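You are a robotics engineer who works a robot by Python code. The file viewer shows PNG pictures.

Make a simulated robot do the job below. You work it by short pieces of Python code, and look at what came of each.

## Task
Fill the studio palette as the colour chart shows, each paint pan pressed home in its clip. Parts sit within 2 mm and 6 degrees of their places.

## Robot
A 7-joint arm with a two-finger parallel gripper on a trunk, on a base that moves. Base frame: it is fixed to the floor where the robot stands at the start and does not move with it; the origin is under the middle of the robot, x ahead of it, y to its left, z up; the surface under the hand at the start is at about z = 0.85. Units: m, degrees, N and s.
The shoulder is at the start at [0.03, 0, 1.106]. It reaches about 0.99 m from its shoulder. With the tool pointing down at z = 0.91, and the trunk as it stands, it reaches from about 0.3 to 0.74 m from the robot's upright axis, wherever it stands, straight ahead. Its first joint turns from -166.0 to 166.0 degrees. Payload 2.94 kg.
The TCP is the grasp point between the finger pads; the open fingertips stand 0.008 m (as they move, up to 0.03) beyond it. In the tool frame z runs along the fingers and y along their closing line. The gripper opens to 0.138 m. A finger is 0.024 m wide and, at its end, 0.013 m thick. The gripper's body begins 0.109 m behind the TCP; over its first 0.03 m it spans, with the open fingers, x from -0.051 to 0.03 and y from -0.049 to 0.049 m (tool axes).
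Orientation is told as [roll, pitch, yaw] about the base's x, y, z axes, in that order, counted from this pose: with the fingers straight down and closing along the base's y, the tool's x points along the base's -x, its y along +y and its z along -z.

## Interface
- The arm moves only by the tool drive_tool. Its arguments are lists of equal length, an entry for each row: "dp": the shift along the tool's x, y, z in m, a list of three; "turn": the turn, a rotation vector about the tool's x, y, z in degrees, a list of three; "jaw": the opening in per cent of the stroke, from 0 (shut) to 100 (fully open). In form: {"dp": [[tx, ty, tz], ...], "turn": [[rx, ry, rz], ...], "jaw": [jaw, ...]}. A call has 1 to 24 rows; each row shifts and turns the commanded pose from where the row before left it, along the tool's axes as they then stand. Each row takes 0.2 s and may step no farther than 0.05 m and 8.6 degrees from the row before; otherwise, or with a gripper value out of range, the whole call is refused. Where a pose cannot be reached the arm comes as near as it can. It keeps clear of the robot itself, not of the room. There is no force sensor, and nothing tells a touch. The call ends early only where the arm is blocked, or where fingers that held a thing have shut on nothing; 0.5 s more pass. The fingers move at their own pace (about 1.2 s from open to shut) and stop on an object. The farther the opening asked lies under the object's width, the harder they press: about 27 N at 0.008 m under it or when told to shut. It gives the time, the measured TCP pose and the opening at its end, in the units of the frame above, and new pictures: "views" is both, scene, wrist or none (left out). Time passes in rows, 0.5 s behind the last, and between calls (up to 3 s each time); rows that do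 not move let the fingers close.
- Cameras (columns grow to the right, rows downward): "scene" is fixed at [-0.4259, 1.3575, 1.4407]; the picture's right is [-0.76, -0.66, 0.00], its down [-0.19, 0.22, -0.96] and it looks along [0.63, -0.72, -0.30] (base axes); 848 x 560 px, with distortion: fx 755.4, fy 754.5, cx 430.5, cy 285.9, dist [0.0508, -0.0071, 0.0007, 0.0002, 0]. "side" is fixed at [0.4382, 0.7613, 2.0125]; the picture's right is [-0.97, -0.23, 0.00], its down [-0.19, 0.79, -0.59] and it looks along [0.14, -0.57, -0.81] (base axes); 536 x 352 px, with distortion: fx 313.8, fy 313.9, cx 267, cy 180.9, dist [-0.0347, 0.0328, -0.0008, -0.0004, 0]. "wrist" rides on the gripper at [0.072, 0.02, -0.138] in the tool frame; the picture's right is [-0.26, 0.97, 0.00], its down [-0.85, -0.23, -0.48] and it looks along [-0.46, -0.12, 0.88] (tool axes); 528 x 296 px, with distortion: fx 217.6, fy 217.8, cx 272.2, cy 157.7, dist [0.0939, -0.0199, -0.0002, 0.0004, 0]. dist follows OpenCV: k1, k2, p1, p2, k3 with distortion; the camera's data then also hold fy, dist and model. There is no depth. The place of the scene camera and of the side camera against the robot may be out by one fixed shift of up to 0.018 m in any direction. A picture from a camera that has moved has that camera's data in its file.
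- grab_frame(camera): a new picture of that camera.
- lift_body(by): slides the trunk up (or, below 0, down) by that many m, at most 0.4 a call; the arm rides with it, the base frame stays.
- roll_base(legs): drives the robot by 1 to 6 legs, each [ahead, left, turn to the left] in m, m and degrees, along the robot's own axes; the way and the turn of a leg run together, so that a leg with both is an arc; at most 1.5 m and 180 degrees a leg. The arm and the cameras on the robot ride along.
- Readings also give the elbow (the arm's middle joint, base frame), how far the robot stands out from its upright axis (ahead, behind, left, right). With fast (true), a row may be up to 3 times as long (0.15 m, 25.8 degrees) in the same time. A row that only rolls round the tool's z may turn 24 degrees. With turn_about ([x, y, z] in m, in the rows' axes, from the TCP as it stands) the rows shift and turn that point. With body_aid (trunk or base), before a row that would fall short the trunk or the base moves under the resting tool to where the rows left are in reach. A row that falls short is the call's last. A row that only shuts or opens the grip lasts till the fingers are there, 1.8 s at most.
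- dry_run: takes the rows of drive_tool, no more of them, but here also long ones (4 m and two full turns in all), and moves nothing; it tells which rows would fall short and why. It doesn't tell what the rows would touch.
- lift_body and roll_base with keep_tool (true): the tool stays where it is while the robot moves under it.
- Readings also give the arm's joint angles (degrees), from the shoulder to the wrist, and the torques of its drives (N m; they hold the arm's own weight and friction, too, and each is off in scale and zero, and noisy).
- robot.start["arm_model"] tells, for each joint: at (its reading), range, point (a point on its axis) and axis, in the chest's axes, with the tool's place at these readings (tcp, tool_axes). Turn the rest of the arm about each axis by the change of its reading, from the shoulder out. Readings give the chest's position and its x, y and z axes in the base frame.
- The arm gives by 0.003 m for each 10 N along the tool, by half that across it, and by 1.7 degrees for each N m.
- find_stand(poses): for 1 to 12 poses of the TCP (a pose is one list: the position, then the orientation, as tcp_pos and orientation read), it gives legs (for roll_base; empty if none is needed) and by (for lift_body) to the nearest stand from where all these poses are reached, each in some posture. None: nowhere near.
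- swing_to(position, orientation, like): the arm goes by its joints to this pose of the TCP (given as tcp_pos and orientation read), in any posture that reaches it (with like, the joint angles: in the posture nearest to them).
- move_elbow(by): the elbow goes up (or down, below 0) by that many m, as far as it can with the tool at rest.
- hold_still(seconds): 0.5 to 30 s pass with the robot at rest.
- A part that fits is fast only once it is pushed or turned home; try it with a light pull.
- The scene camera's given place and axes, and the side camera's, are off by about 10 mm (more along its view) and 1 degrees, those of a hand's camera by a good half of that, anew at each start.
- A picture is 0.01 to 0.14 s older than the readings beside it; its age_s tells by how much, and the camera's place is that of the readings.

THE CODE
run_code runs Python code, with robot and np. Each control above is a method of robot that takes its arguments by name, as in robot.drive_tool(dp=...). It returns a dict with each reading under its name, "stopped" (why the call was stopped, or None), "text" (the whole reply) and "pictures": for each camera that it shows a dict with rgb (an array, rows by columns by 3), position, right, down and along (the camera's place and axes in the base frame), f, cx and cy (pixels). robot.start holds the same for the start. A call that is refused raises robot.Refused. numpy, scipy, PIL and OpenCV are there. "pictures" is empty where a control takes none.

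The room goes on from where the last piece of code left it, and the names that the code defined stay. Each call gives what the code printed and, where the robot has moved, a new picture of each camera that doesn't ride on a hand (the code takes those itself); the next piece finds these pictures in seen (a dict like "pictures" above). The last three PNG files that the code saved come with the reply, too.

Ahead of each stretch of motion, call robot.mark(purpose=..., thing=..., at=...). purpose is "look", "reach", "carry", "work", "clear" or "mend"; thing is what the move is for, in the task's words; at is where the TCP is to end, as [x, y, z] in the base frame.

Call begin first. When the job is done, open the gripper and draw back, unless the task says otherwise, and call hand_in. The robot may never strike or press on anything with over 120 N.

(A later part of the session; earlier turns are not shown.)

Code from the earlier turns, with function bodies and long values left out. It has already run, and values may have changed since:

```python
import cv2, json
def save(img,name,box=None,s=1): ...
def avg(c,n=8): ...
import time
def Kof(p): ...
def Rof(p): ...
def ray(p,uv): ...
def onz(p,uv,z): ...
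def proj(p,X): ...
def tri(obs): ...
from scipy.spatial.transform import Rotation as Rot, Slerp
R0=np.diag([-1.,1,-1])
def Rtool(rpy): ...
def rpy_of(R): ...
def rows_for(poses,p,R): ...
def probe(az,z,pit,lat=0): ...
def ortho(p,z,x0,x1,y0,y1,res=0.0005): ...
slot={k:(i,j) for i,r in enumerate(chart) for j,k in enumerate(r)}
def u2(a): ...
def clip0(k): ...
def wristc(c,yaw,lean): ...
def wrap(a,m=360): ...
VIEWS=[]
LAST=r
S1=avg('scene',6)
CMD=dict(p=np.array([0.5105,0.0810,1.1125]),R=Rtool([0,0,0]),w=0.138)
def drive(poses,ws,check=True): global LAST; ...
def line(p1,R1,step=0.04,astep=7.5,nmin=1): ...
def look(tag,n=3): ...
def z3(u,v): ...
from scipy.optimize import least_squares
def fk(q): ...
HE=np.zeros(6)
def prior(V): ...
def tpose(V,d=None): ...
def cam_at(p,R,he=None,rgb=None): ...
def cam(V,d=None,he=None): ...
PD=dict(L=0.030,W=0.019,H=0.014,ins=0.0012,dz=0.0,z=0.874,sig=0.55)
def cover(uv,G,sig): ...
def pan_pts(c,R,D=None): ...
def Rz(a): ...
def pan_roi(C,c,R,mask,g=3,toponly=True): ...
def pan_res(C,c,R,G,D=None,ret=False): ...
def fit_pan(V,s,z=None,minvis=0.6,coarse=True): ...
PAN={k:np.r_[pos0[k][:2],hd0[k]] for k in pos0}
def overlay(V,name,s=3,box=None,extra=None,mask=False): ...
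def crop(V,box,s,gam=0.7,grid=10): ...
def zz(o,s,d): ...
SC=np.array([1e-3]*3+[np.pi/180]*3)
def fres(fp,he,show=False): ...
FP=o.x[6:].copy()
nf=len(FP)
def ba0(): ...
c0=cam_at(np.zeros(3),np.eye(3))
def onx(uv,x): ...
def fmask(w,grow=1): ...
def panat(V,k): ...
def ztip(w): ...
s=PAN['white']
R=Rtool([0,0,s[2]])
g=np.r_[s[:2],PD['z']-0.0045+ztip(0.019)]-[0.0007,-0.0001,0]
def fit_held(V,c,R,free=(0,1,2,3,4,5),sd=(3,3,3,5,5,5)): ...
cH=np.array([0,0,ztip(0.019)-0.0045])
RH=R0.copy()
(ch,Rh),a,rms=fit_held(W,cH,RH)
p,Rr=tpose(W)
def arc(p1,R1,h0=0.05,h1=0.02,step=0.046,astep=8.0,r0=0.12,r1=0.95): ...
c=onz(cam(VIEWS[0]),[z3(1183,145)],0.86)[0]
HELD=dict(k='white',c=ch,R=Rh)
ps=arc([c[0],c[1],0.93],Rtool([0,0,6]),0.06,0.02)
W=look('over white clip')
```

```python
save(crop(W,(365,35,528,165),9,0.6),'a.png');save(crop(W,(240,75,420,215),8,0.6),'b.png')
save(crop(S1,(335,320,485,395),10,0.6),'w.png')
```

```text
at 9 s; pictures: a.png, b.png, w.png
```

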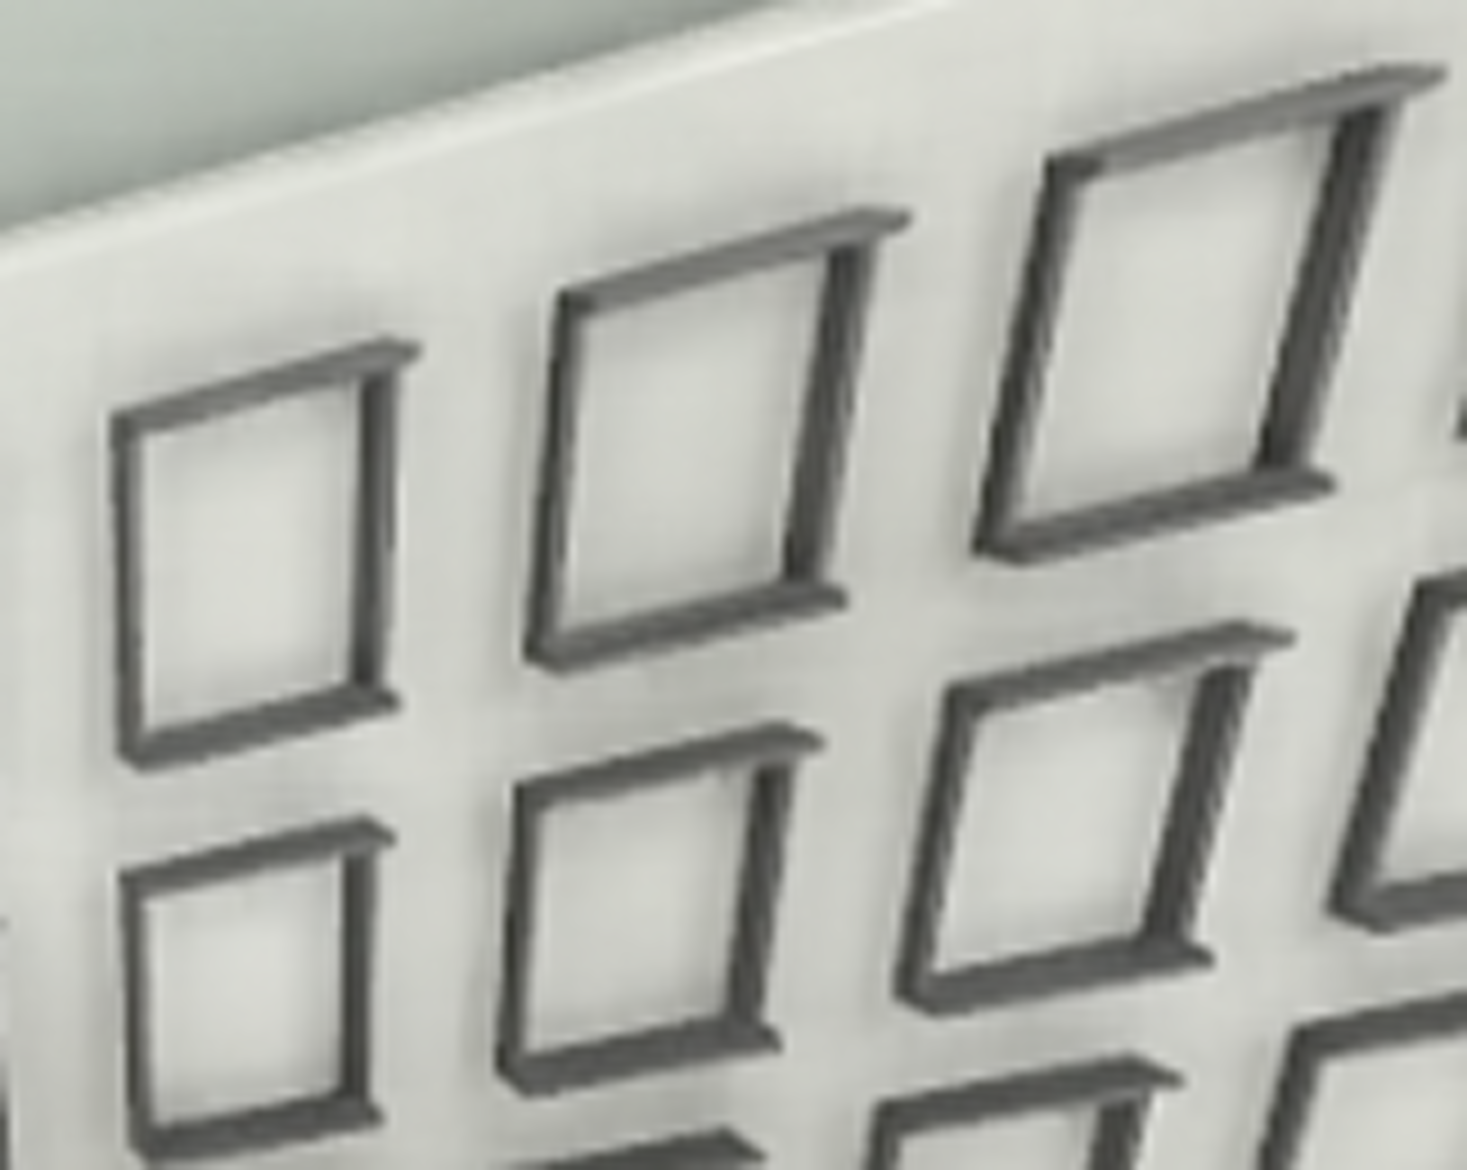

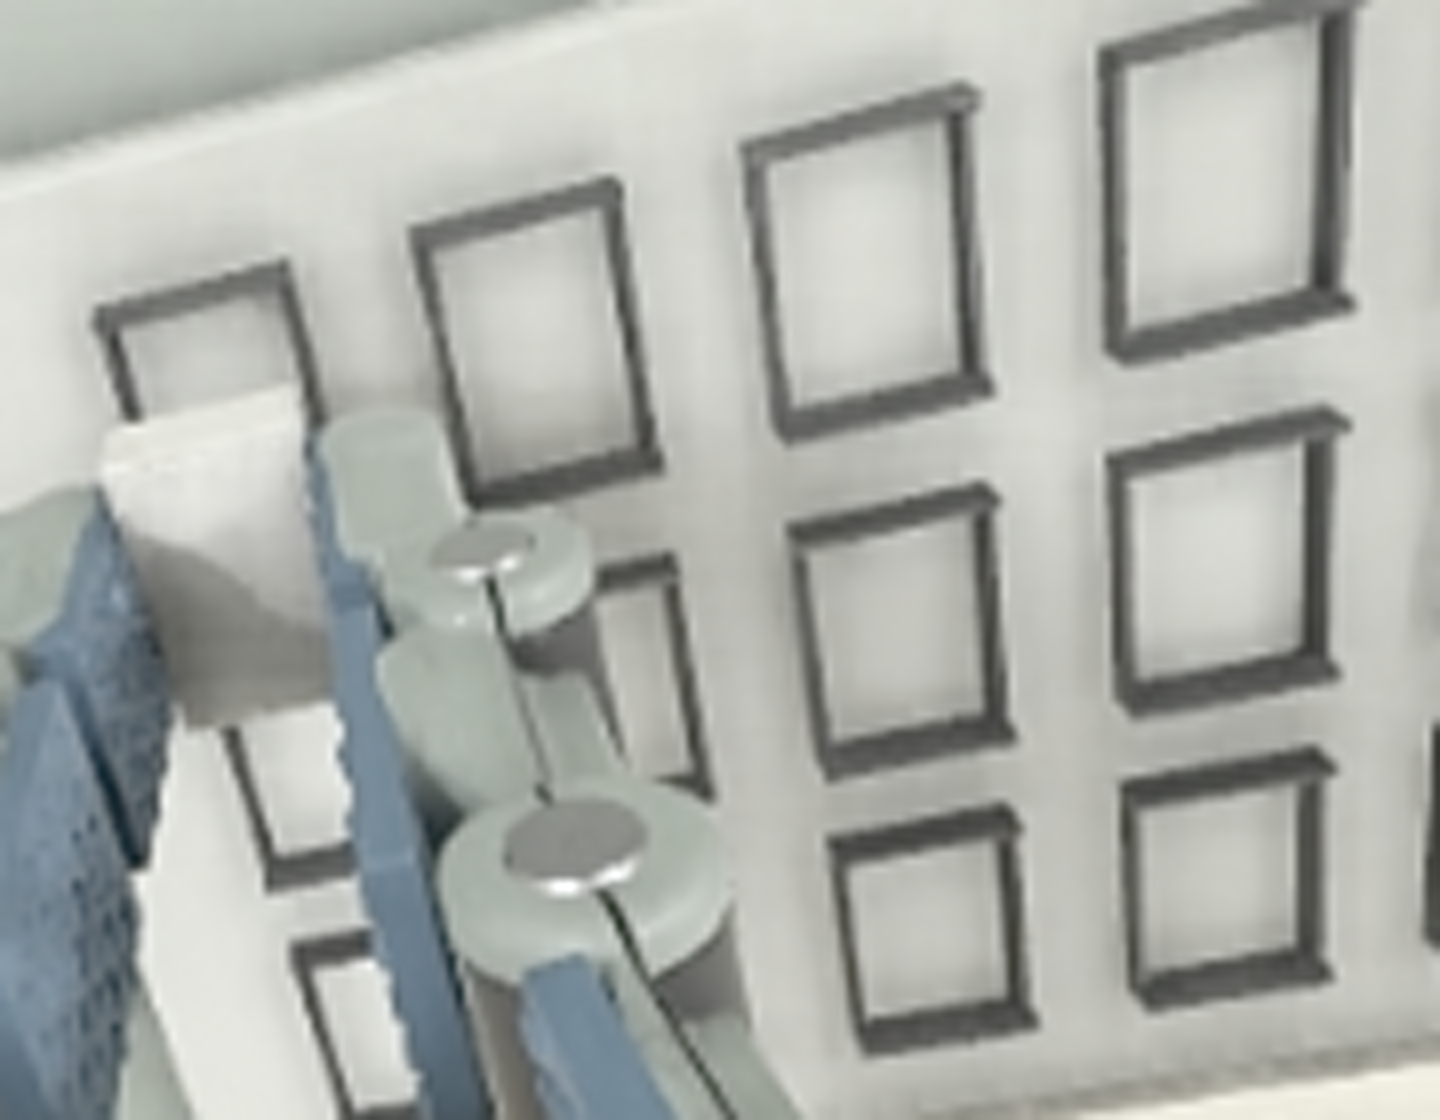

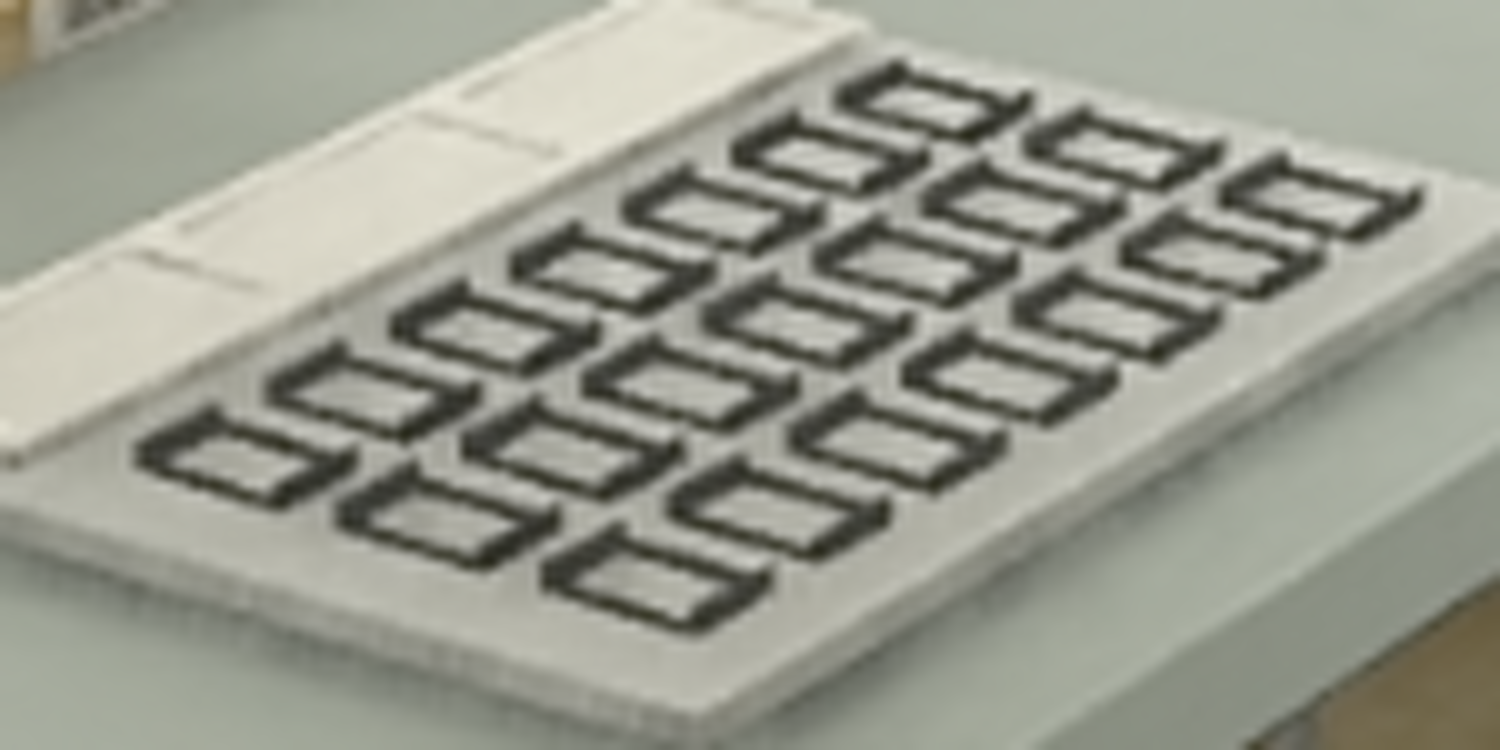

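```python
PAL=dict(x=0.459,y=0.346,z=0.858,yaw=6.2,px=0.0475,py=0.0375)
CS=np.array([15.3,9.8,2.2,1.6,6,3,4,0.8]) # a,b,te,ts,he,hs,hc(chamfer start),top flat
def clip_c(ij,P_=None):
    P_=P_ or PAL;i,j=ij
    return np.array([P_['x'],P_['y'],P_['z']])+u2(P_['yaw'])*P_['px']*(1-i)+u2(P_['yaw']+90)*P_['py']*(3-j)
def clip_parts(cs):
    a,b,te,ts,he,hs,hc,tf=np.array(cs)/1000;out=[]
    for s in (1,-1):
        out.append(np.array([[s*x,y,z] for x,z in ((a,0),(a+te,0),(a+te,he),(a+te-tf,he),(a,hc)) for y in (b+ts,-b-ts)]))
        out.append(np.array([[x,s*y,z] for y,z in ((b,0),(b+ts,0),(b+ts,hs),(b+ts/2,hs),(b,hs)) for x in (a+te/2,-a-te/2)]))
    return np.array(out)
def clip_cov(C,c,yaw,box,cs,sig=0.42,ss=3):
    x0,y0,x1,y1=box
    gx=(x0+(np.arange((x1-x0)*ss)+.5)/ss-.5).astype(np.float64);gy=(y0+(np.arange((y1-y0)*ss)+.5)/ss-.5)
    uvs=proj(C,clip_parts(cs).reshape(-1,3)@Rz(yaw).T+c).reshape(4,-1,2);cov=np.zeros((len(gy),len(gx)))
    for uv in uvs:
        h=uv[cv2.convexHull(uv.astype(np.float32),returnPoints=False)[:,0]]
        e=np.roll(h,-1,0)-h;l=np.linalg.norm(e,axis=1);n=np.c_[-e[:,1],e[:,0]]/np.maximum(l,1e-9)[:,None]
        n*=np.sign(np.sum(n*(h.mean(0)-h),1))[:,None]
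        ix=slice(*np.searchsorted(gx,[h[:,0].min()-1,h[:,0].max()+1]));iy=slice(*np.searchsorted(gy,[h[:,1].min()-1,h[:,1].max()+1]))
        d=9.
        for nn,hh,ll in zip(n,h,l):
            if ll>1e-3: d=np.minimum(d,(nn[0]*(gx[ix]-hh[0]))[None,:]+(nn[1]*(gy[iy]-hh[1]))[:,None])
        cov[iy,ix]=np.maximum(cov[iy,ix],np.clip(.5+d*ss,0,1))
    return cv2.GaussianBlur(cov,(0,0),sig*ss)[ss//2::ss,ss//2::ss]
def clip_roi(C,c,yaw,mask,g):
    H,Wd=mask.shape
    uv=proj(C,clip_parts(CS).reshape(-1,3)@Rz(yaw).T+c)
    if uv.min()<-40 or uv[:,0].max()>Wd+40 or uv[:,1].max()>H+40: return None
    lo=np.floor(uv.min(0)).astype(int)-g-2;hi=np.ceil(uv.max(0)).astype(int)+g+3
    tot=clip_cov(C,c,yaw,(*lo,*hi),CS).sum()
    lo=np.maximum(lo,0);hi=np.minimum(hi,[Wd,H])
    if (hi-lo).min()<6: return None
    box=(*lo,*hi);cov=clip_cov(C,c,yaw,box,CS);mk=~mask[lo[1]:hi[1],lo[0]:hi[0]]
    m=(cv2.dilate((cov>0.3).astype(np.uint8),cv2.getStructuringElement(cv2.MORPH_ELLIPSE,(2*g+1,)*2))>0)&mk
    return box,m,(cov*mk).sum()/tot
def clip_res(C,c,yaw,roi,cs=None,sig=0.42):
    box,m,_=roi;cov=clip_cov(C,c,yaw,box,CS if cs is None else cs,sig)[m]
    I=C['rgb'][box[1]:box[3],box[0]:box[2]][m]@[.3,.59,.11];yy,xx=np.nonzero(m)
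    B=np.c_[cov,1-cov,(1-cov)*(xx-xx.mean())/20,(1-cov)*(yy-yy.mean())/20]
    lam=np.array([len(I)*0.1,0.01,.1,.1])
    col=np.linalg.solve(B.T@B+np.diag(lam),B.T@I+lam*[45,180,0,0]);return B@col-I
def fit_clip(C,mask,ij,minvis=0.7,coarse=True,off=(0,0,0)):
    c=clip_c(ij)+off;yaw=PAL['yaw']
    for g,sg in (((5,1.5),(2,.42)) if coarse else ((2,.42),)):
        roi=clip_roi(C,c,yaw,mask,g)
        if roi is None or roi[2]<minvis: return None
        o=least_squares(lambda a:clip_res(C,c+np.r_[a-1,0]/1000,yaw,roi,None,sg),np.ones(2),diff_step=1e-2,loss='soft_l1',f_scale=15,max_nfev=15,xtol=1e-3);c=c+np.r_[o.x-1,0]/1000
    return dict(c=c,uv=proj(C,c+[0,0,0.002])[0],rms=np.sqrt(np.mean(o.fun**2)),vis=roi[2],roi=roi)
# rough start from three clips picked in the picture
pts={(2,5):(921,354),(2,2):(1328,253),(0,4):(1070,574),(0,1):(1427,513)}
X=onz(cam(W),[z3(*v) for v in pts.values()],0.860)
o=least_squares(lambda a:np.concatenate([clip_c(ij,dict(x=a[0],y=a[1],z=0,yaw=a[2],px=a[3],py=a[4]))[:2]-x[:2] for ij,x in zip(pts,X)]),[.459,.346,6,.047,.037]);print(o.x,o.fun)
PAL.update(zip(['x','y','yaw','px','py'],o.x))
def held_mask(V,h=None):
    h=h or HELD;m=fmask(V['width']).astype(np.uint8)
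    if h:
        m2=np.zeros_like(m);cv2.fillConvexPoly(m2,cv2.convexHull(np.round(proj(cam_at(np.zeros(3),np.eye(3)),pan_pts(h['c'],h['R']))).astype(np.int32)),1);m|=cv2.dilate(m2,np.ones((5,5),np.uint8))
    return m>0
W['mask']=held_mask(W)
t=time.time()
for V in (VIEWS[0],VIEWS[1],W):
    V['clip']={}
    for ij in slot.values():
        f=fit_clip(cam(V),V['mask'],ij)
        if f: V['clip'][ij]=f
print(time.time()-t)
for ij in slot.values(): print(ij,' | '.join('%5.1f %5.1f r%2.0f'%(*((V['clip'][ij]['c']-clip_c(ij))[:2]*1e3),V['clip'][ij]['rms']) if ij in V['clip'] else ' '*15 for V in (VIEWS[0],VIEWS[1],W)))
```

```text
[0.4606668  0.34338987 5.69089788 0.04847884 0.03787753] [ 0.00014966  0.00013059 -0.00019254  0.00029964  0.00023173 -0.00023742 -0.00018885 -0.00019281]
3.080611228942871
(0, 0)                 |                 |                
(0, 1)                 |  -2.3  -1.8 r20 |  -0.5  -0.9 r20
(0, 2)  -1.8  -0.3 r17 |  -2.0  -1.2 r21 |  -0.6  -0.8 r20
(0, 3)  -1.8   0.1 r18 |  -2.0  -0.5 r21 |  -0.6  -0.6 r18
(0, 4)  -1.8   0.8 r17 |  -2.1   0.1 r21 |  -0.6  -0.4 r16
(0, 5)  -1.8   1.4 r17 |  -2.1   0.7 r17 |                
(0, 6)                 |  -2.1   1.3 r16 |                
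(1, 0)                 |                 |                
(1, 1)                 |                 |  -0.0  -1.1 r24
(1, 2)  -0.6  -0.4 r19 |                 |  -0.0  -1.0 r21
(1, 3)  -0.6   0.2 r19 |                 |  -0.0  -0.6 r21
(1, 4)  -0.7   0.7 r18 |  -1.0   0.0 r21 |  -0.0  -0.4 r15
(1, 5)  -0.6   1.3 r18 |  -0.8   0.7 r19 |                
(1, 6)  -0.7   1.9 r18 |  -0.8   1.3 r18 |                
(2, 0)                 |                 |                
(2, 1)                 |                 |   0.6  -1.2 r25
(2, 2)                 |                 |   0.7  -1.2 r23
(2, 3)   0.5   0.2 r20 |                 |   0.7  -0.9 r22
(2, 4)   0.6   0.8 r20 |                 |   0.7  -0.5 r17
(2, 5)   0.6   1.4 r20 |                 |   0.6  -0.0 r17
(2, 6)   0.5   2.0 r18 |                 |
at 9 s; pictures: none, as the robot has not moved
```

```python
from scipy.sparse import lil_matrix
def ba(verbose=True,views=None):
    Vs=[V for V in (views or VIEWS) if len(V.get('pan',{}))+len(V.get('clip',{}))>=3]
    ks=[k for k in PAN if any(k in V.get('pan',{}) for V in Vs)]
    P0=np.array([PAN[k][:2] for k in ks])*1000;nv=len(Vs);b=13+nf;pk=['x','y','z','yaw','px','py'];psc=np.array([1e3,1e3,1e3,1,1e3,1e3])
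    def parts(a):
        he=a[:6]*SC;z=a[6]/1000;P_=dict(zip(pk,a[7:13]/psc));fp=a[13:b];ds=a[b:b+6*nv].reshape(-1,6);Pp=a[b+6*nv:].reshape(-1,2)/1000
        r=[np.r_[fres(fp,he)/0.4,(fp[2]-8)/0.4,(fp[3]-29.8)/0.4,a[:3]/6,a[3:6]/0.6]];CC={ij:clip_c(ij,P_)+[0,0,.002] for ij in slot.values()}
        for V,d in zip(Vs,ds):
            C=cam(V,d*SC,he);X=[];U=[]
            for k,f in V.get('pan',{}).items():
                if k in ks: X.append(np.r_[Pp[ks.index(k)],z]);U.append(f['uv'][0])
            for ij,f in V.get('clip',{}).items(): X.append(CC[ij]);U.append(f['uv'])
            r.append(np.r_[d/[.5,.5,.5,.08,.08,.08],((proj(C,X)-U)/0.1).ravel()])
        return r
    a0=np.r_[HE/SC,PD['z']*1e3,np.array([PAL[k] for k in pk])*psc,FP,np.concatenate([V.get('d',np.zeros(6))/SC for V in Vs]),P0.ravel()]
    pr=parts(a0);S=np.zeros((sum(map(len,pr)),len(a0)),bool);S[:,:b]=1;S[:,b+6*nv:]=1;n=len(pr[0])
    for i,x in enumerate(pr[1:]): S[n:n+len(x),b+6*i:b+6*i+6]=1;n+=len(x)
    from scipy.optimize._numdiff import approx_derivative
    f=lambda a:np.concatenate(parts(a))
    o=least_squares(f,a0,jac=lambda a:approx_derivative(f,a,method='2-point',abs_step=1e-4,sparsity=S).toarray(),loss='soft_l1',f_scale=2,max_nfev=15,ftol=1e-5)
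    sd=np.sqrt(np.diag(np.linalg.inv(o.jac.T@o.jac)));a=o.x
    HE[:]=a[:6]*SC;PD['z']=a[6]/1000;PAL.update(zip(pk,a[7:13]/psc));FP[:]=a[13:b]
    for k,v in zip(ks,a[b+6*nv:].reshape(-1,2)): PAN[k][:2]=v/1000
    print('he,z,pal',a[:13].round(2),'\n sd',sd[:13].round(2),'fp',FP[:4].round(2))
    for V,d,r in zip(Vs,a[b:b+6*nv].reshape(-1,6),parts(a)[1:]):
        V['d']=d*SC
        if verbose: print('%-20s'%V['tag'],d.round(2),'px %.2f n%d'%(np.std(r[6:])*.1,len(r[6:])//2),cmd_err(V).round(2) if 'cmd' in V else '')
    for k in ks:
        o_=[(panat(V,k)[2],V['pan'][k]['n']**2*V['pan'][k]['vis']**4) for V in Vs if k in V.get('pan',{})]
        PAN[k][2]=np.average([x[0] for x in o_],weights=[x[1] for x in o_])
def cmd_err(V):
    p,R=tpose(V);return np.r_[(p-V['cmd']['p'])*1e3,Rot.from_matrix(R@V['cmd']['R'].T).as_rotvec(degrees=True)]
DONE=[];GONE=['white']
def see_pans(V,coarse=False):
    V.setdefault('mask',fmask(V['width']));V['pan']={}
    for k in PAN:
        if k in GONE: continue
        f=fit_pan(V,PAN[k],minvis=0.75,coarse=coarse or not any(k in U.get('pan',{}) for U in VIEWS))
        if f and f['n']>120: V['pan'][k]=f
see_pans(VIEWS[4]);print(list(VIEWS[4]['pan']))
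ba()
def shape_fit(items):
    def f(a):
        return np.concatenate([clip_res(C,clip_c(ij)+a[10+3*i:13+3*i]/1e3-.01,PAL['yaw'],roi,a[:8],a[8+sc]) for i,(C,sc,rois) in enumerate(items) for ij,roi in rois.items()])
    o=least_squares(f,np.r_[CS,.42,.5,np.full(3*len(items),10.)],diff_step=4e-3,loss='soft_l1',f_scale=12,max_nfev=25)
    print(o.x.round(2),np.std(o.fun));return o.x
items=[(cam(V),0,{ij:clip_roi(cam(V),clip_c(ij),PAL['yaw'],V['mask'],2) for ij in V['clip']}) for V in (VIEWS[0],VIEWS[1],W)]
x=shape_fit(items)
```

```text
['lemon', 'sand', 'red', 'cobalt', 'grey', 'wine', 'black', 'umber', 'rose']
he,z,pal [ -1.66   1.62   9.91  -0.21  -0.04   0.61 867.62 459.12 341.19 860.75   5.81  47.02  37.01] 
 sd [0.32 0.2  0.68 0.06 0.06 0.04 0.85 0.39 0.53 0.98 0.06 0.11 0.08] fp [11.67  0.32  8.16 29.61]
start                [ 0.04 -0.26 -0.31 -0.11 -0.01  0.02] px 0.05 n27 
base                 [-0.32  0.16  0.32 -0.04 -0.05  0.  ] px 0.08 n23 
in1                  [-0.17 -0.12  0.33  0.06  0.01 -0.07] px 0.05 n12 [ 0.13  0.7  -0.46  0.16 -0.08 -0.11]
hover white          [-0.02  0.12 -0.16 -0.03  0.06  0.02] px 0.03 n15 [ 0.82 -0.52 -0.06 -0.05  0.15 -0.08]
grip white           [ 0.16 -0.11 -0.11  0.02  0.03  0.04] px 0.04 n9 [ 0.56  0.09 -0.45 -0.03  0.09 -0.06]
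over white clip      [ 0.39  0.24 -0.06 -0.12  0.07  0.02] px 0.06 n13 [ 0.85  1.1   0.53 -0.29  0.11  0.07]
[ 15.29  10.05   1.72   1.6    6.05   2.83   4.4    0.77   0.53 -72.12   9.93  10.01  10.02   9.97   9.97  10.1    9.87   9.95  10.11] 14.227795176156961
at 9 s; pictures: none, as the robot has not moved
```

```python
for hc,tf in ((5.95,1.65),(5,0.8),(4.5,.3),(3.5,.3)):
    def f(a): return np.concatenate([clip_res(C,clip_c(ij)+a[7:10]/1e3-.01,PAL['yaw'],roi,np.r_[a[:6],a[4]-6+hc,a[2]-1.7+tf],a[6]) for (C,sc,rois) in items for ij,roi in rois.items()])
    o=least_squares(f,np.r_[x[:6],.53,10,10,10],diff_step=4e-3,loss='soft_l1',f_scale=12,max_nfev=15);print(hc,tf,o.x.round(2),round(o.cost))
CS[:]=x[:8]
Vg=VIEWS[4];p,R=tpose(Vg)
c_=R.T@(np.r_[PAN['white'][:2],PD['z']]-p);R_=R.T@Rz(PAN['white'][2]);print('expected in hand',c_*1e3)
(ch,Rh),a,rms=fit_held(Vg,c_,R_,free=(0,1,5));print(ch*1e3,a,rms)
(ch2,Rh2),a,rms=fit_held(W,c_,R_,free=(0,1,5));print(ch2*1e3,a,rms)
HELD.update(c=ch,R=Rh)
def tool_for(ij,h,dz=0.0,flip=0):
    """tool pose that puts the held pan dz above its seat"""
    R=Rz(PAL['yaw']+h.get('flip',0))@h['R'].T
    return clip_c(ij)+[0,0,PD['H']+dz]-R@h['c'],R
e=cmd_err(W)
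p,R=tool_for(slot['white'],HELD,0.009);print(p,rpy_of(R))
p=p-e[:3]/1e3;R=Rot.from_rotvec(-e[3:],degrees=True).as_matrix()@R
robot.mark(purpose='carry',thing='white paint pan',at=p.round(4).tolist())
drive([(p+[0,0,0.007],R),(p,R)],[0.0125]*2)
def see_clips(V,coarse=True):
    V['clip']={};C=cam(V)
    for k,ij in slot.items():
        if k in DONE: continue
        f=fit_clip(C,V['mask'],ij,coarse=coarse)
        if f: V['clip'][ij]=f
W=look('low white');W['mask']=held_mask(W);see_clips(W);ba()
def misfit(V,ij,h):
    p,R=tpose(V);Rp=Rz(PAL['yaw'])
    return Rp.T@(p+R@h['c']-clip_c(ij)-[0,0,PD['H']])*1e3,Rot.from_matrix(Rp.T@R@h['R']@Rz(-h.get('flip',0))).as_rotvec(degrees=True)
print(misfit(W,slot['white'],HELD))
save(crop(W,(200,85,380,205),8,0.8),'a.png')
```

```text
5.95 1.65 [15.54 10.1   1.5   1.52  5.86  2.97  0.53  9.87 10.    9.96] 1743115
5 0.8 [15.4  10.07  1.62  1.57  6.02  2.88  0.53  9.89  9.98 10.03] 1656214
4.5 0.3 [15.31 10.05  1.7   1.62  6.11  2.81  0.53  9.89  9.98 10.08] 1647392
3.5 0.3 [15.14 10.02  1.87  1.66  6.1   2.73  0.53  9.94  9.98 10.12] 1662487
expected in hand [ 0.39746949 -0.139075   24.09119853]
[ 0.38485011 -0.01896389 24.09129453] [ 0.01270149  0.1201025   0.          0.          0.         -0.23109436] 13.56800741988673
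[-7.6425379  -0.23027615 24.08049763] [ 8.03995017 -0.09670702  0.          0.          0.          8.5925706 ] 37.17421772658526
[0.42400095 0.22602471 0.90383901] [0.05374372 0.07564845 6.00406636]
t=10.0 rows 2 tcp [0.4213, 0.2256, 0.9024] err mm [-1.8  0.7 -0.9] deg [-0.04  0.06  0.16] w 0.0191 
he,z,pal [ -1.62   1.6    9.77  -0.23  -0.05   0.62 867.54 458.93 341.33 860.19   5.83  47.08  37.06] 
 sd [0.32 0.19 0.68 0.05 0.05 0.04 0.84 0.37 0.46 0.91 0.06 0.1  0.08] fp [11.69  0.37  8.15 29.61]
start                [-0.11 -0.5  -0.33 -0.14 -0.02  0.02] px 0.05 n27 
base                 [-0.37  0.    0.27 -0.06 -0.05  0.  ] px 0.08 n23 
in1                  [-0.23 -0.21  0.26  0.05  0.01 -0.07] px 0.05 n12 [ 0.07  0.62 -0.53  0.15 -0.08 -0.11]
hover white          [-0.09  0.07 -0.28 -0.03  0.06  0.02] px 0.03 n15 [ 0.74 -0.57 -0.19 -0.05  0.15 -0.08]
grip white           [ 0.07 -0.17 -0.26  0.01  0.03  0.05] px 0.04 n9 [ 0.47  0.03 -0.6  -0.03  0.09 -0.06]
over white clip      [ 0.14  0.23 -0.41 -0.13  0.06  0.02] px 0.06 n13 [ 0.61  1.08  0.18 -0.31  0.1   0.07]
low white            [0.69 0.61 0.99 0.02 0.   0.03] px 0.04 n12 [-0.01  1.01  0.96  0.07  0.02  0.12]
(array([-0.60993451,  0.16774891,  9.98556216]), array([ 0.35844436, -0.12359933,  0.03526796]))
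at 10 s; pictures: scene, side, a.png
```

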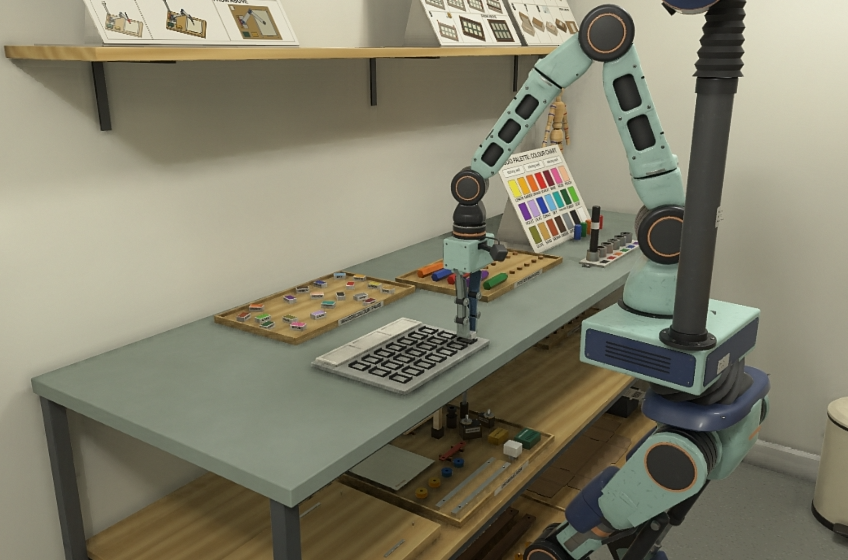

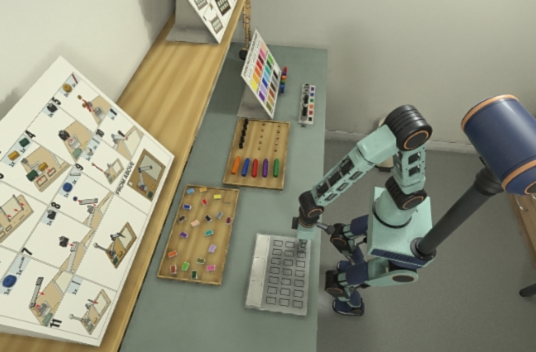

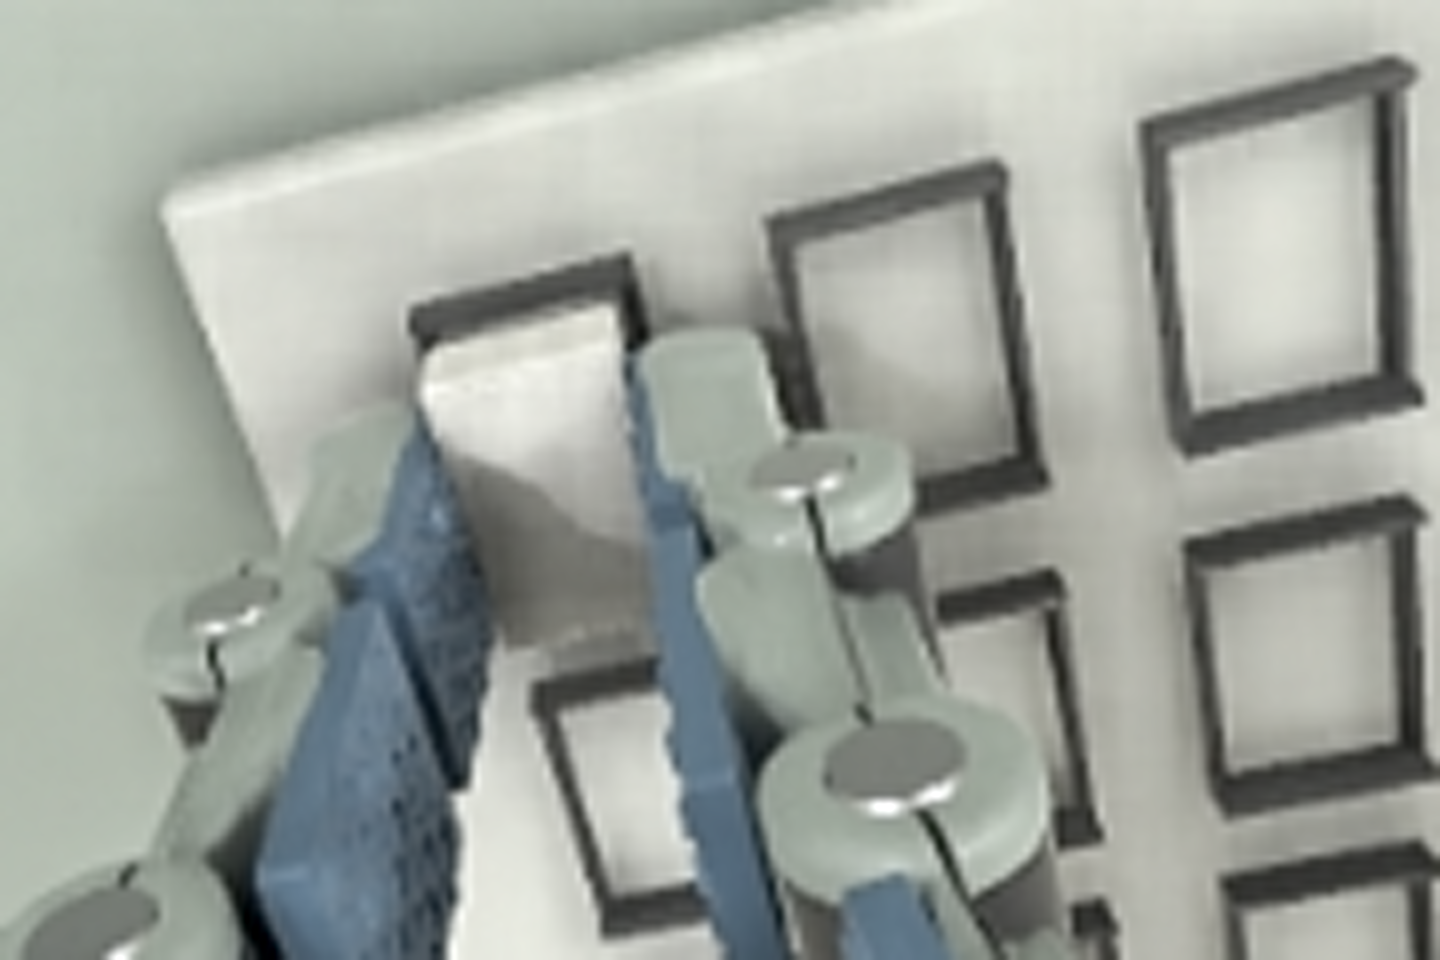

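```python
def jac(q):
    p,R=fk(q);J=[]
    for i in range(7):
        d=np.array(q,float);d[i]+=0.01;p2,R2=fk(d);J.append(np.r_[p2-p,Rot.from_matrix(R2@R.T).as_rotvec()]/np.radians(0.01))
    return np.array(J).T
def force(r,r0):
    dt=np.array(r['joint torques'])-r0['joint torques'];J=jac(r['joint angles'])[:3]
    return -np.linalg.lstsq(J.T,dt,rcond=None)[0]
r0=LAST;print(r0['joint torques'])
m,mr=misfit(W,slot['white'],HELD)
seat=CMD['p']-Rz(PAL['yaw'])@m/1e3*[.9,.9,1];R=CMD['R']
robot.mark(purpose='work',thing='white paint pan',at=seat.round(4).tolist())
r=drive([(seat+[0,0,z/1e3],R) for z in (7,3,0,-3)],[0.0125]*4);print(r['joint torques'],force(r,r0))
def locate(V):
    X=[np.r_[PAN[k][:2],PD['z']] for k in V.get('pan',{})]+[clip_c(ij)+[0,0,.002] for ij in V.get('clip',{})]
    U=[f['uv'][0] for f in V.get('pan',{}).values()]+[f['uv'] for f in V.get('clip',{}).values()]
    o=least_squares(lambda d:np.r_[d/[.7,.7,.7,.1,.1,.1],((proj(cam(V,d*SC),X)-U)/0.1).ravel()],np.zeros(6),loss='soft_l1',f_scale=2)
    V['d']=o.x*SC;print(V['tag'],'n',len(X),'px %.2f'%(np.std(o.fun[6:])*.1),'cmd err',cmd_err(V).round(2))
W=look('press white');W['contact']=1;W['mask']=held_mask(W);see_clips(W);locate(W);print(misfit(W,slot['white'],HELD))
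save(crop(W,(200,85,380,205),8,0.8),'a.png')
```

```text
[-0.21, -8.17, -0.08, -5.81, -0.09, 0.0, -0.03]
t=10.9 rows 4 tcp [0.423, 0.2249, 0.8956] err mm [-0.7  0.1  5.3] deg [-0.04  0.06  0.16] w 0.0191 
[-0.2, -4.89, 0.03, -3.17, -0.05, -0.53, -0.02] [ 0.27527751 -0.02718819  9.61443578]
press white n 11 px 0.04 cmd err [-0.08  1.29  4.95  0.02  0.05  0.17]
(array([-0.11455669,  0.28140573,  0.99285288]), array([ 0.31005262, -0.08737502,  0.08052419]))
at 11 s; pictures: scene, side, a.png
```

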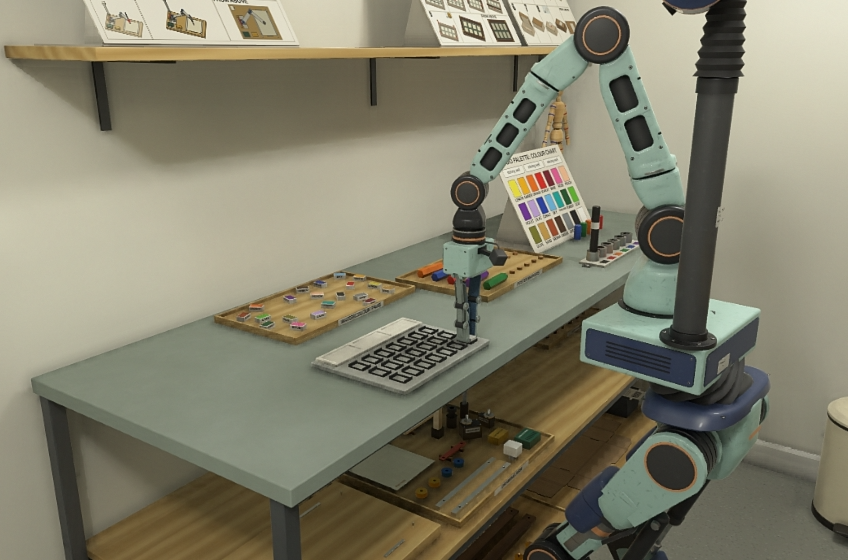

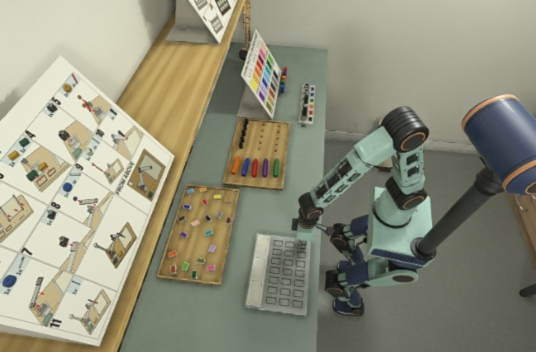

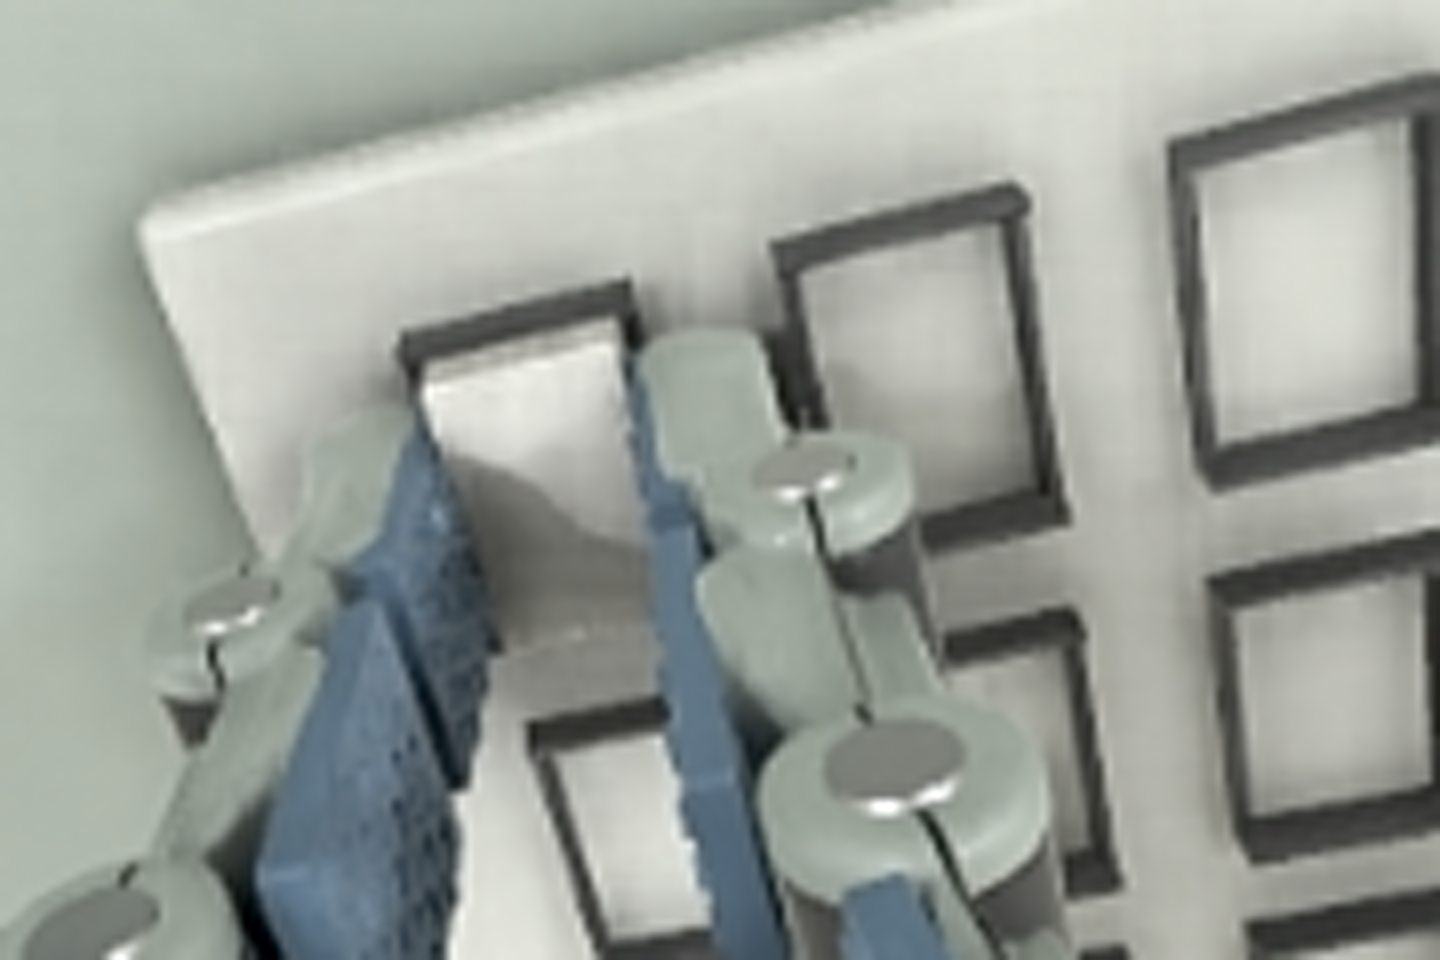

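```python
r=drive([(seat+[0,0,-0.0062],R)],[0.0125]);print(r['joint torques'],force(r,r0))
W=look('press2 white');W['contact']=1;W['mask']=held_mask(W);see_clips(W);locate(W);print(misfit(W,slot['white'],HELD))
save(np.hstack([crop(V,(235,105,305,180),10,0.8) for V in VIEWS[-2:]]),'a.png')
```

```text
t=11.3 rows 1 tcp [0.4229, 0.2249, 0.8955] err mm [-0.8  0.1  8.4] deg [ 0.17 -0.02  0.26] w 0.0191 
[0.16, -3.33, 0.11, -1.71, -0.01, -0.95, -0.02] [ 0.28387115  0.30159836 14.32380272]
press2 white n 11 px 0.04 cmd err [-0.07  1.3   8.03  0.08 -0.01  0.18]
(array([-0.07802067,  0.31014044,  0.87052593]), array([ 0.35979953, -0.14793822,  0.09558761]))
at 11 s; pictures: scene, side, a.png
```

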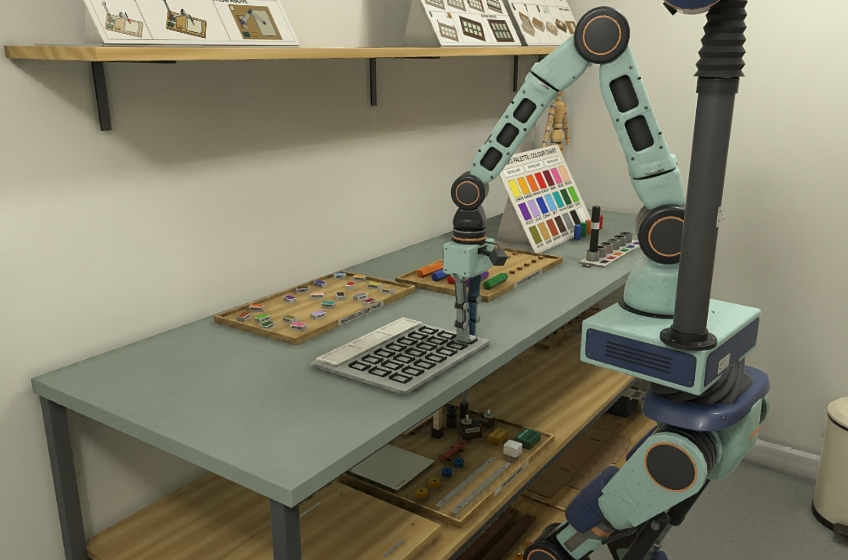

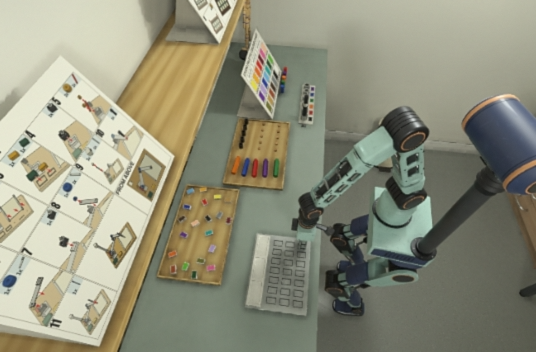

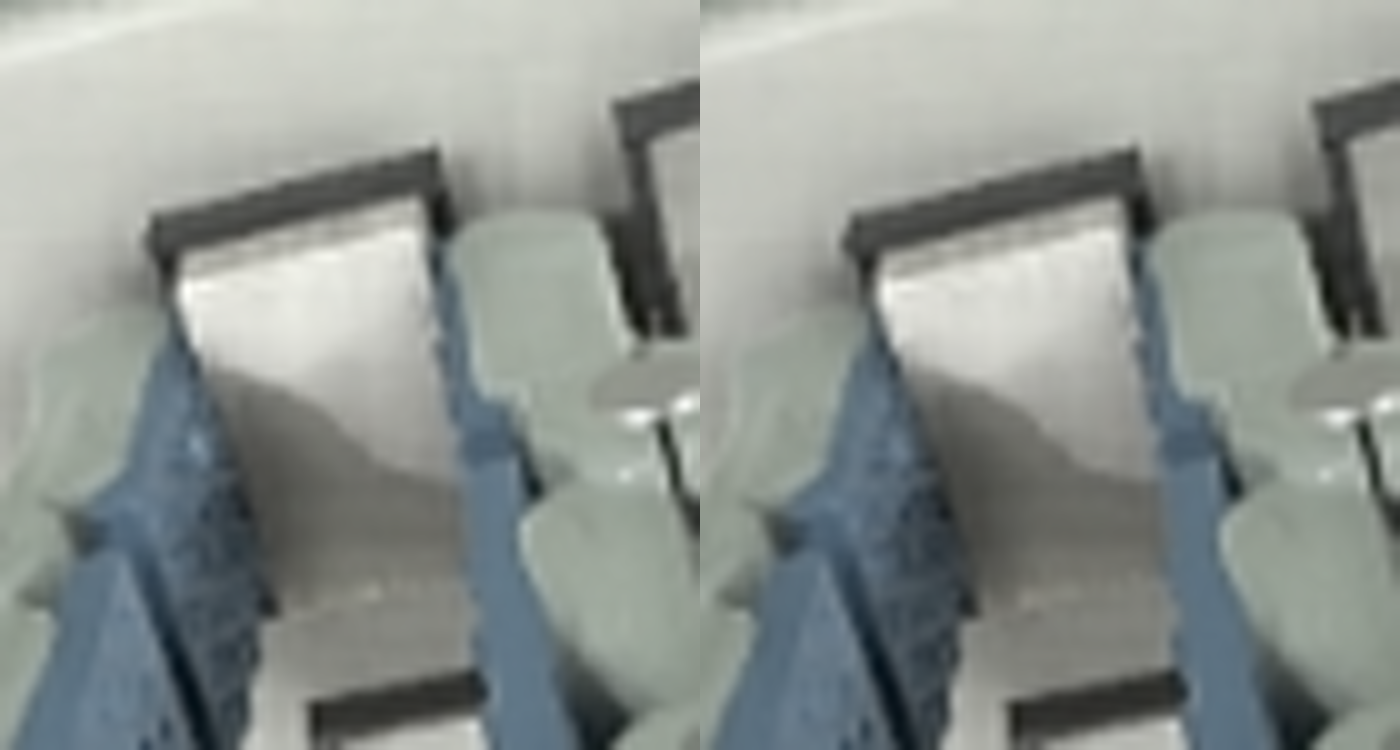

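```python
r=drive([(seat+[0,0,0.0027],R)],[0.0125]);print(r['joint torques'],force(r,r0))
W=look('pull white');W['contact']=1;W['mask']=held_mask(W);see_clips(W);locate(W);print(misfit(W,slot['white'],HELD))
save(np.hstack([crop(V,(235,105,305,180),10,0.8) for V in VIEWS[-2:]]),'a.png')
save(np.clip(128+3*(VIEWS[-1]['rgb']-VIEWS[-2]['rgb']),0,255),'b.png',s=2)
```

```text
t=11.8 rows 1 tcp [0.423, 0.225, 0.8955] err mm [-0.7  0.2 -0.5] deg [0.16 0.08 0.26] w 0.0191 
[0.02, -8.74, 0.31, -6.44, 0.04, 0.15, 0.09] [-0.04125946 -0.36510501 -1.69071694]
pull white n 11 px 0.04 cmd err [-0.05  1.3  -0.88  0.07  0.01  0.24]
(array([-0.06706829,  0.31013087,  0.8563681 ]), array([ 0.35534839, -0.1322742 ,  0.15217186]))
at 12 s; pictures: scene, side, a.png, b.png
```

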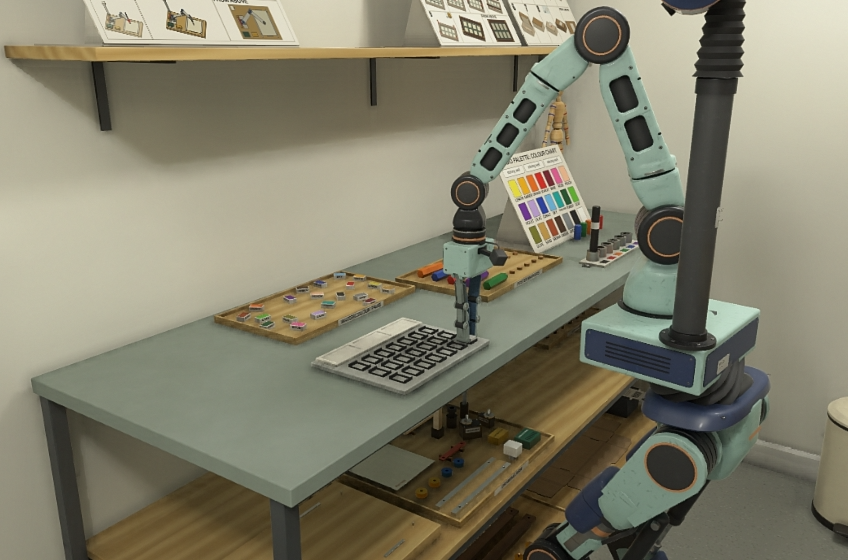

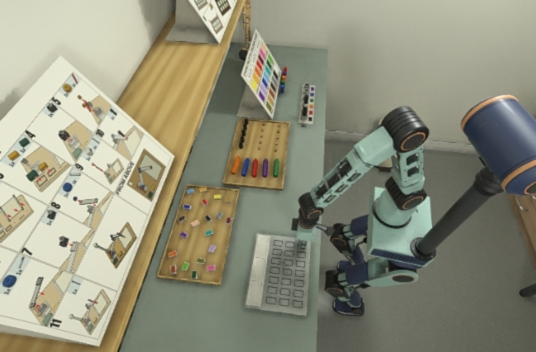

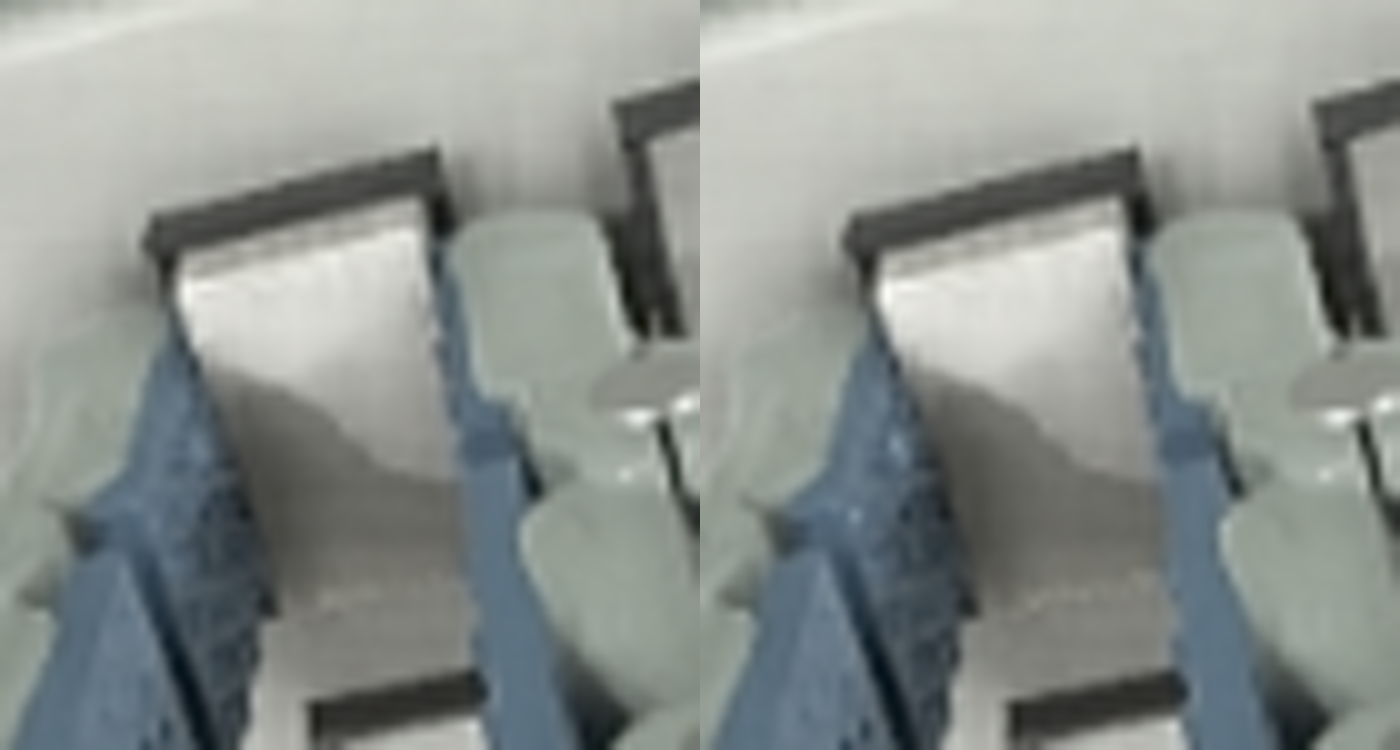

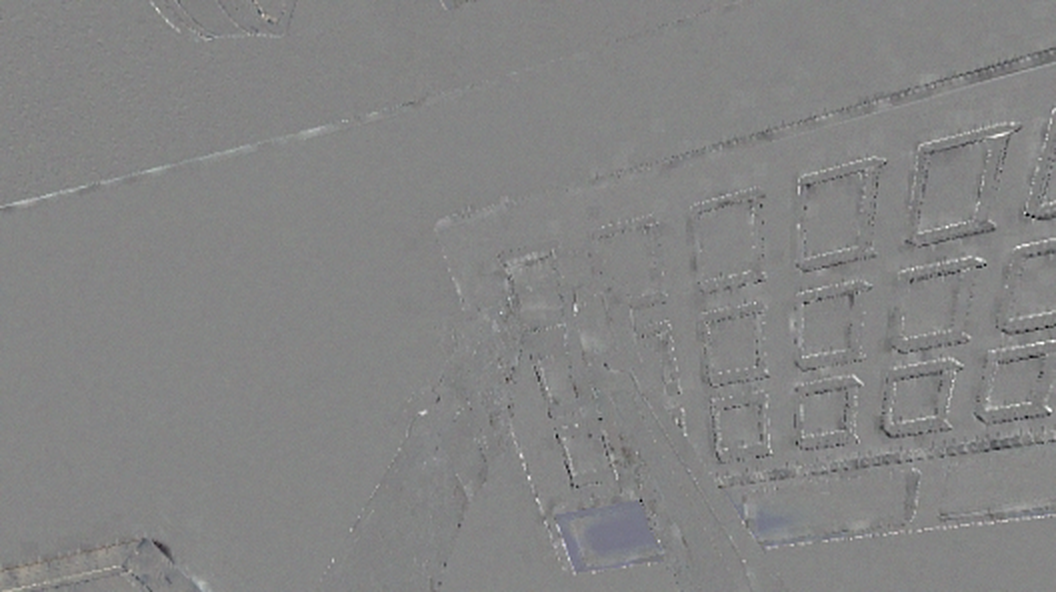

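```python
r=drive([(seat+[0,0,0.0037],R)],[0.0125]);print(r['joint torques'],force(r,r0))
W=look('pull2 white');W['contact']=1;W['mask']=held_mask(W);see_clips(W);locate(W);print(misfit(W,slot['white'],HELD))
save(np.clip(128+3*(VIEWS[-1]['rgb']-VIEWS[-2]['rgb']),0,255),'b.png',s=2)
```

```text
t=12.4 rows 1 tcp [0.4243, 0.2264, 0.8978] err mm [0.6 1.6 0.8] deg [0.16 0.08 0.26] w 0.0191 
[-0.12, -9.0, 0.08, -6.03, -0.01, 0.06, 0.03] [ 0.52905349  0.14248694 -2.52079698]
pull2 white n 11 px 0.04 cmd err [ 0.11  1.37 -0.11  0.1  -0.01  0.2 ]
(array([0.10912879, 0.3744485 , 2.62868082]), array([ 0.3787127 , -0.15024462,  0.10887426]))
at 12 s; pictures: scene, side, b.png
```

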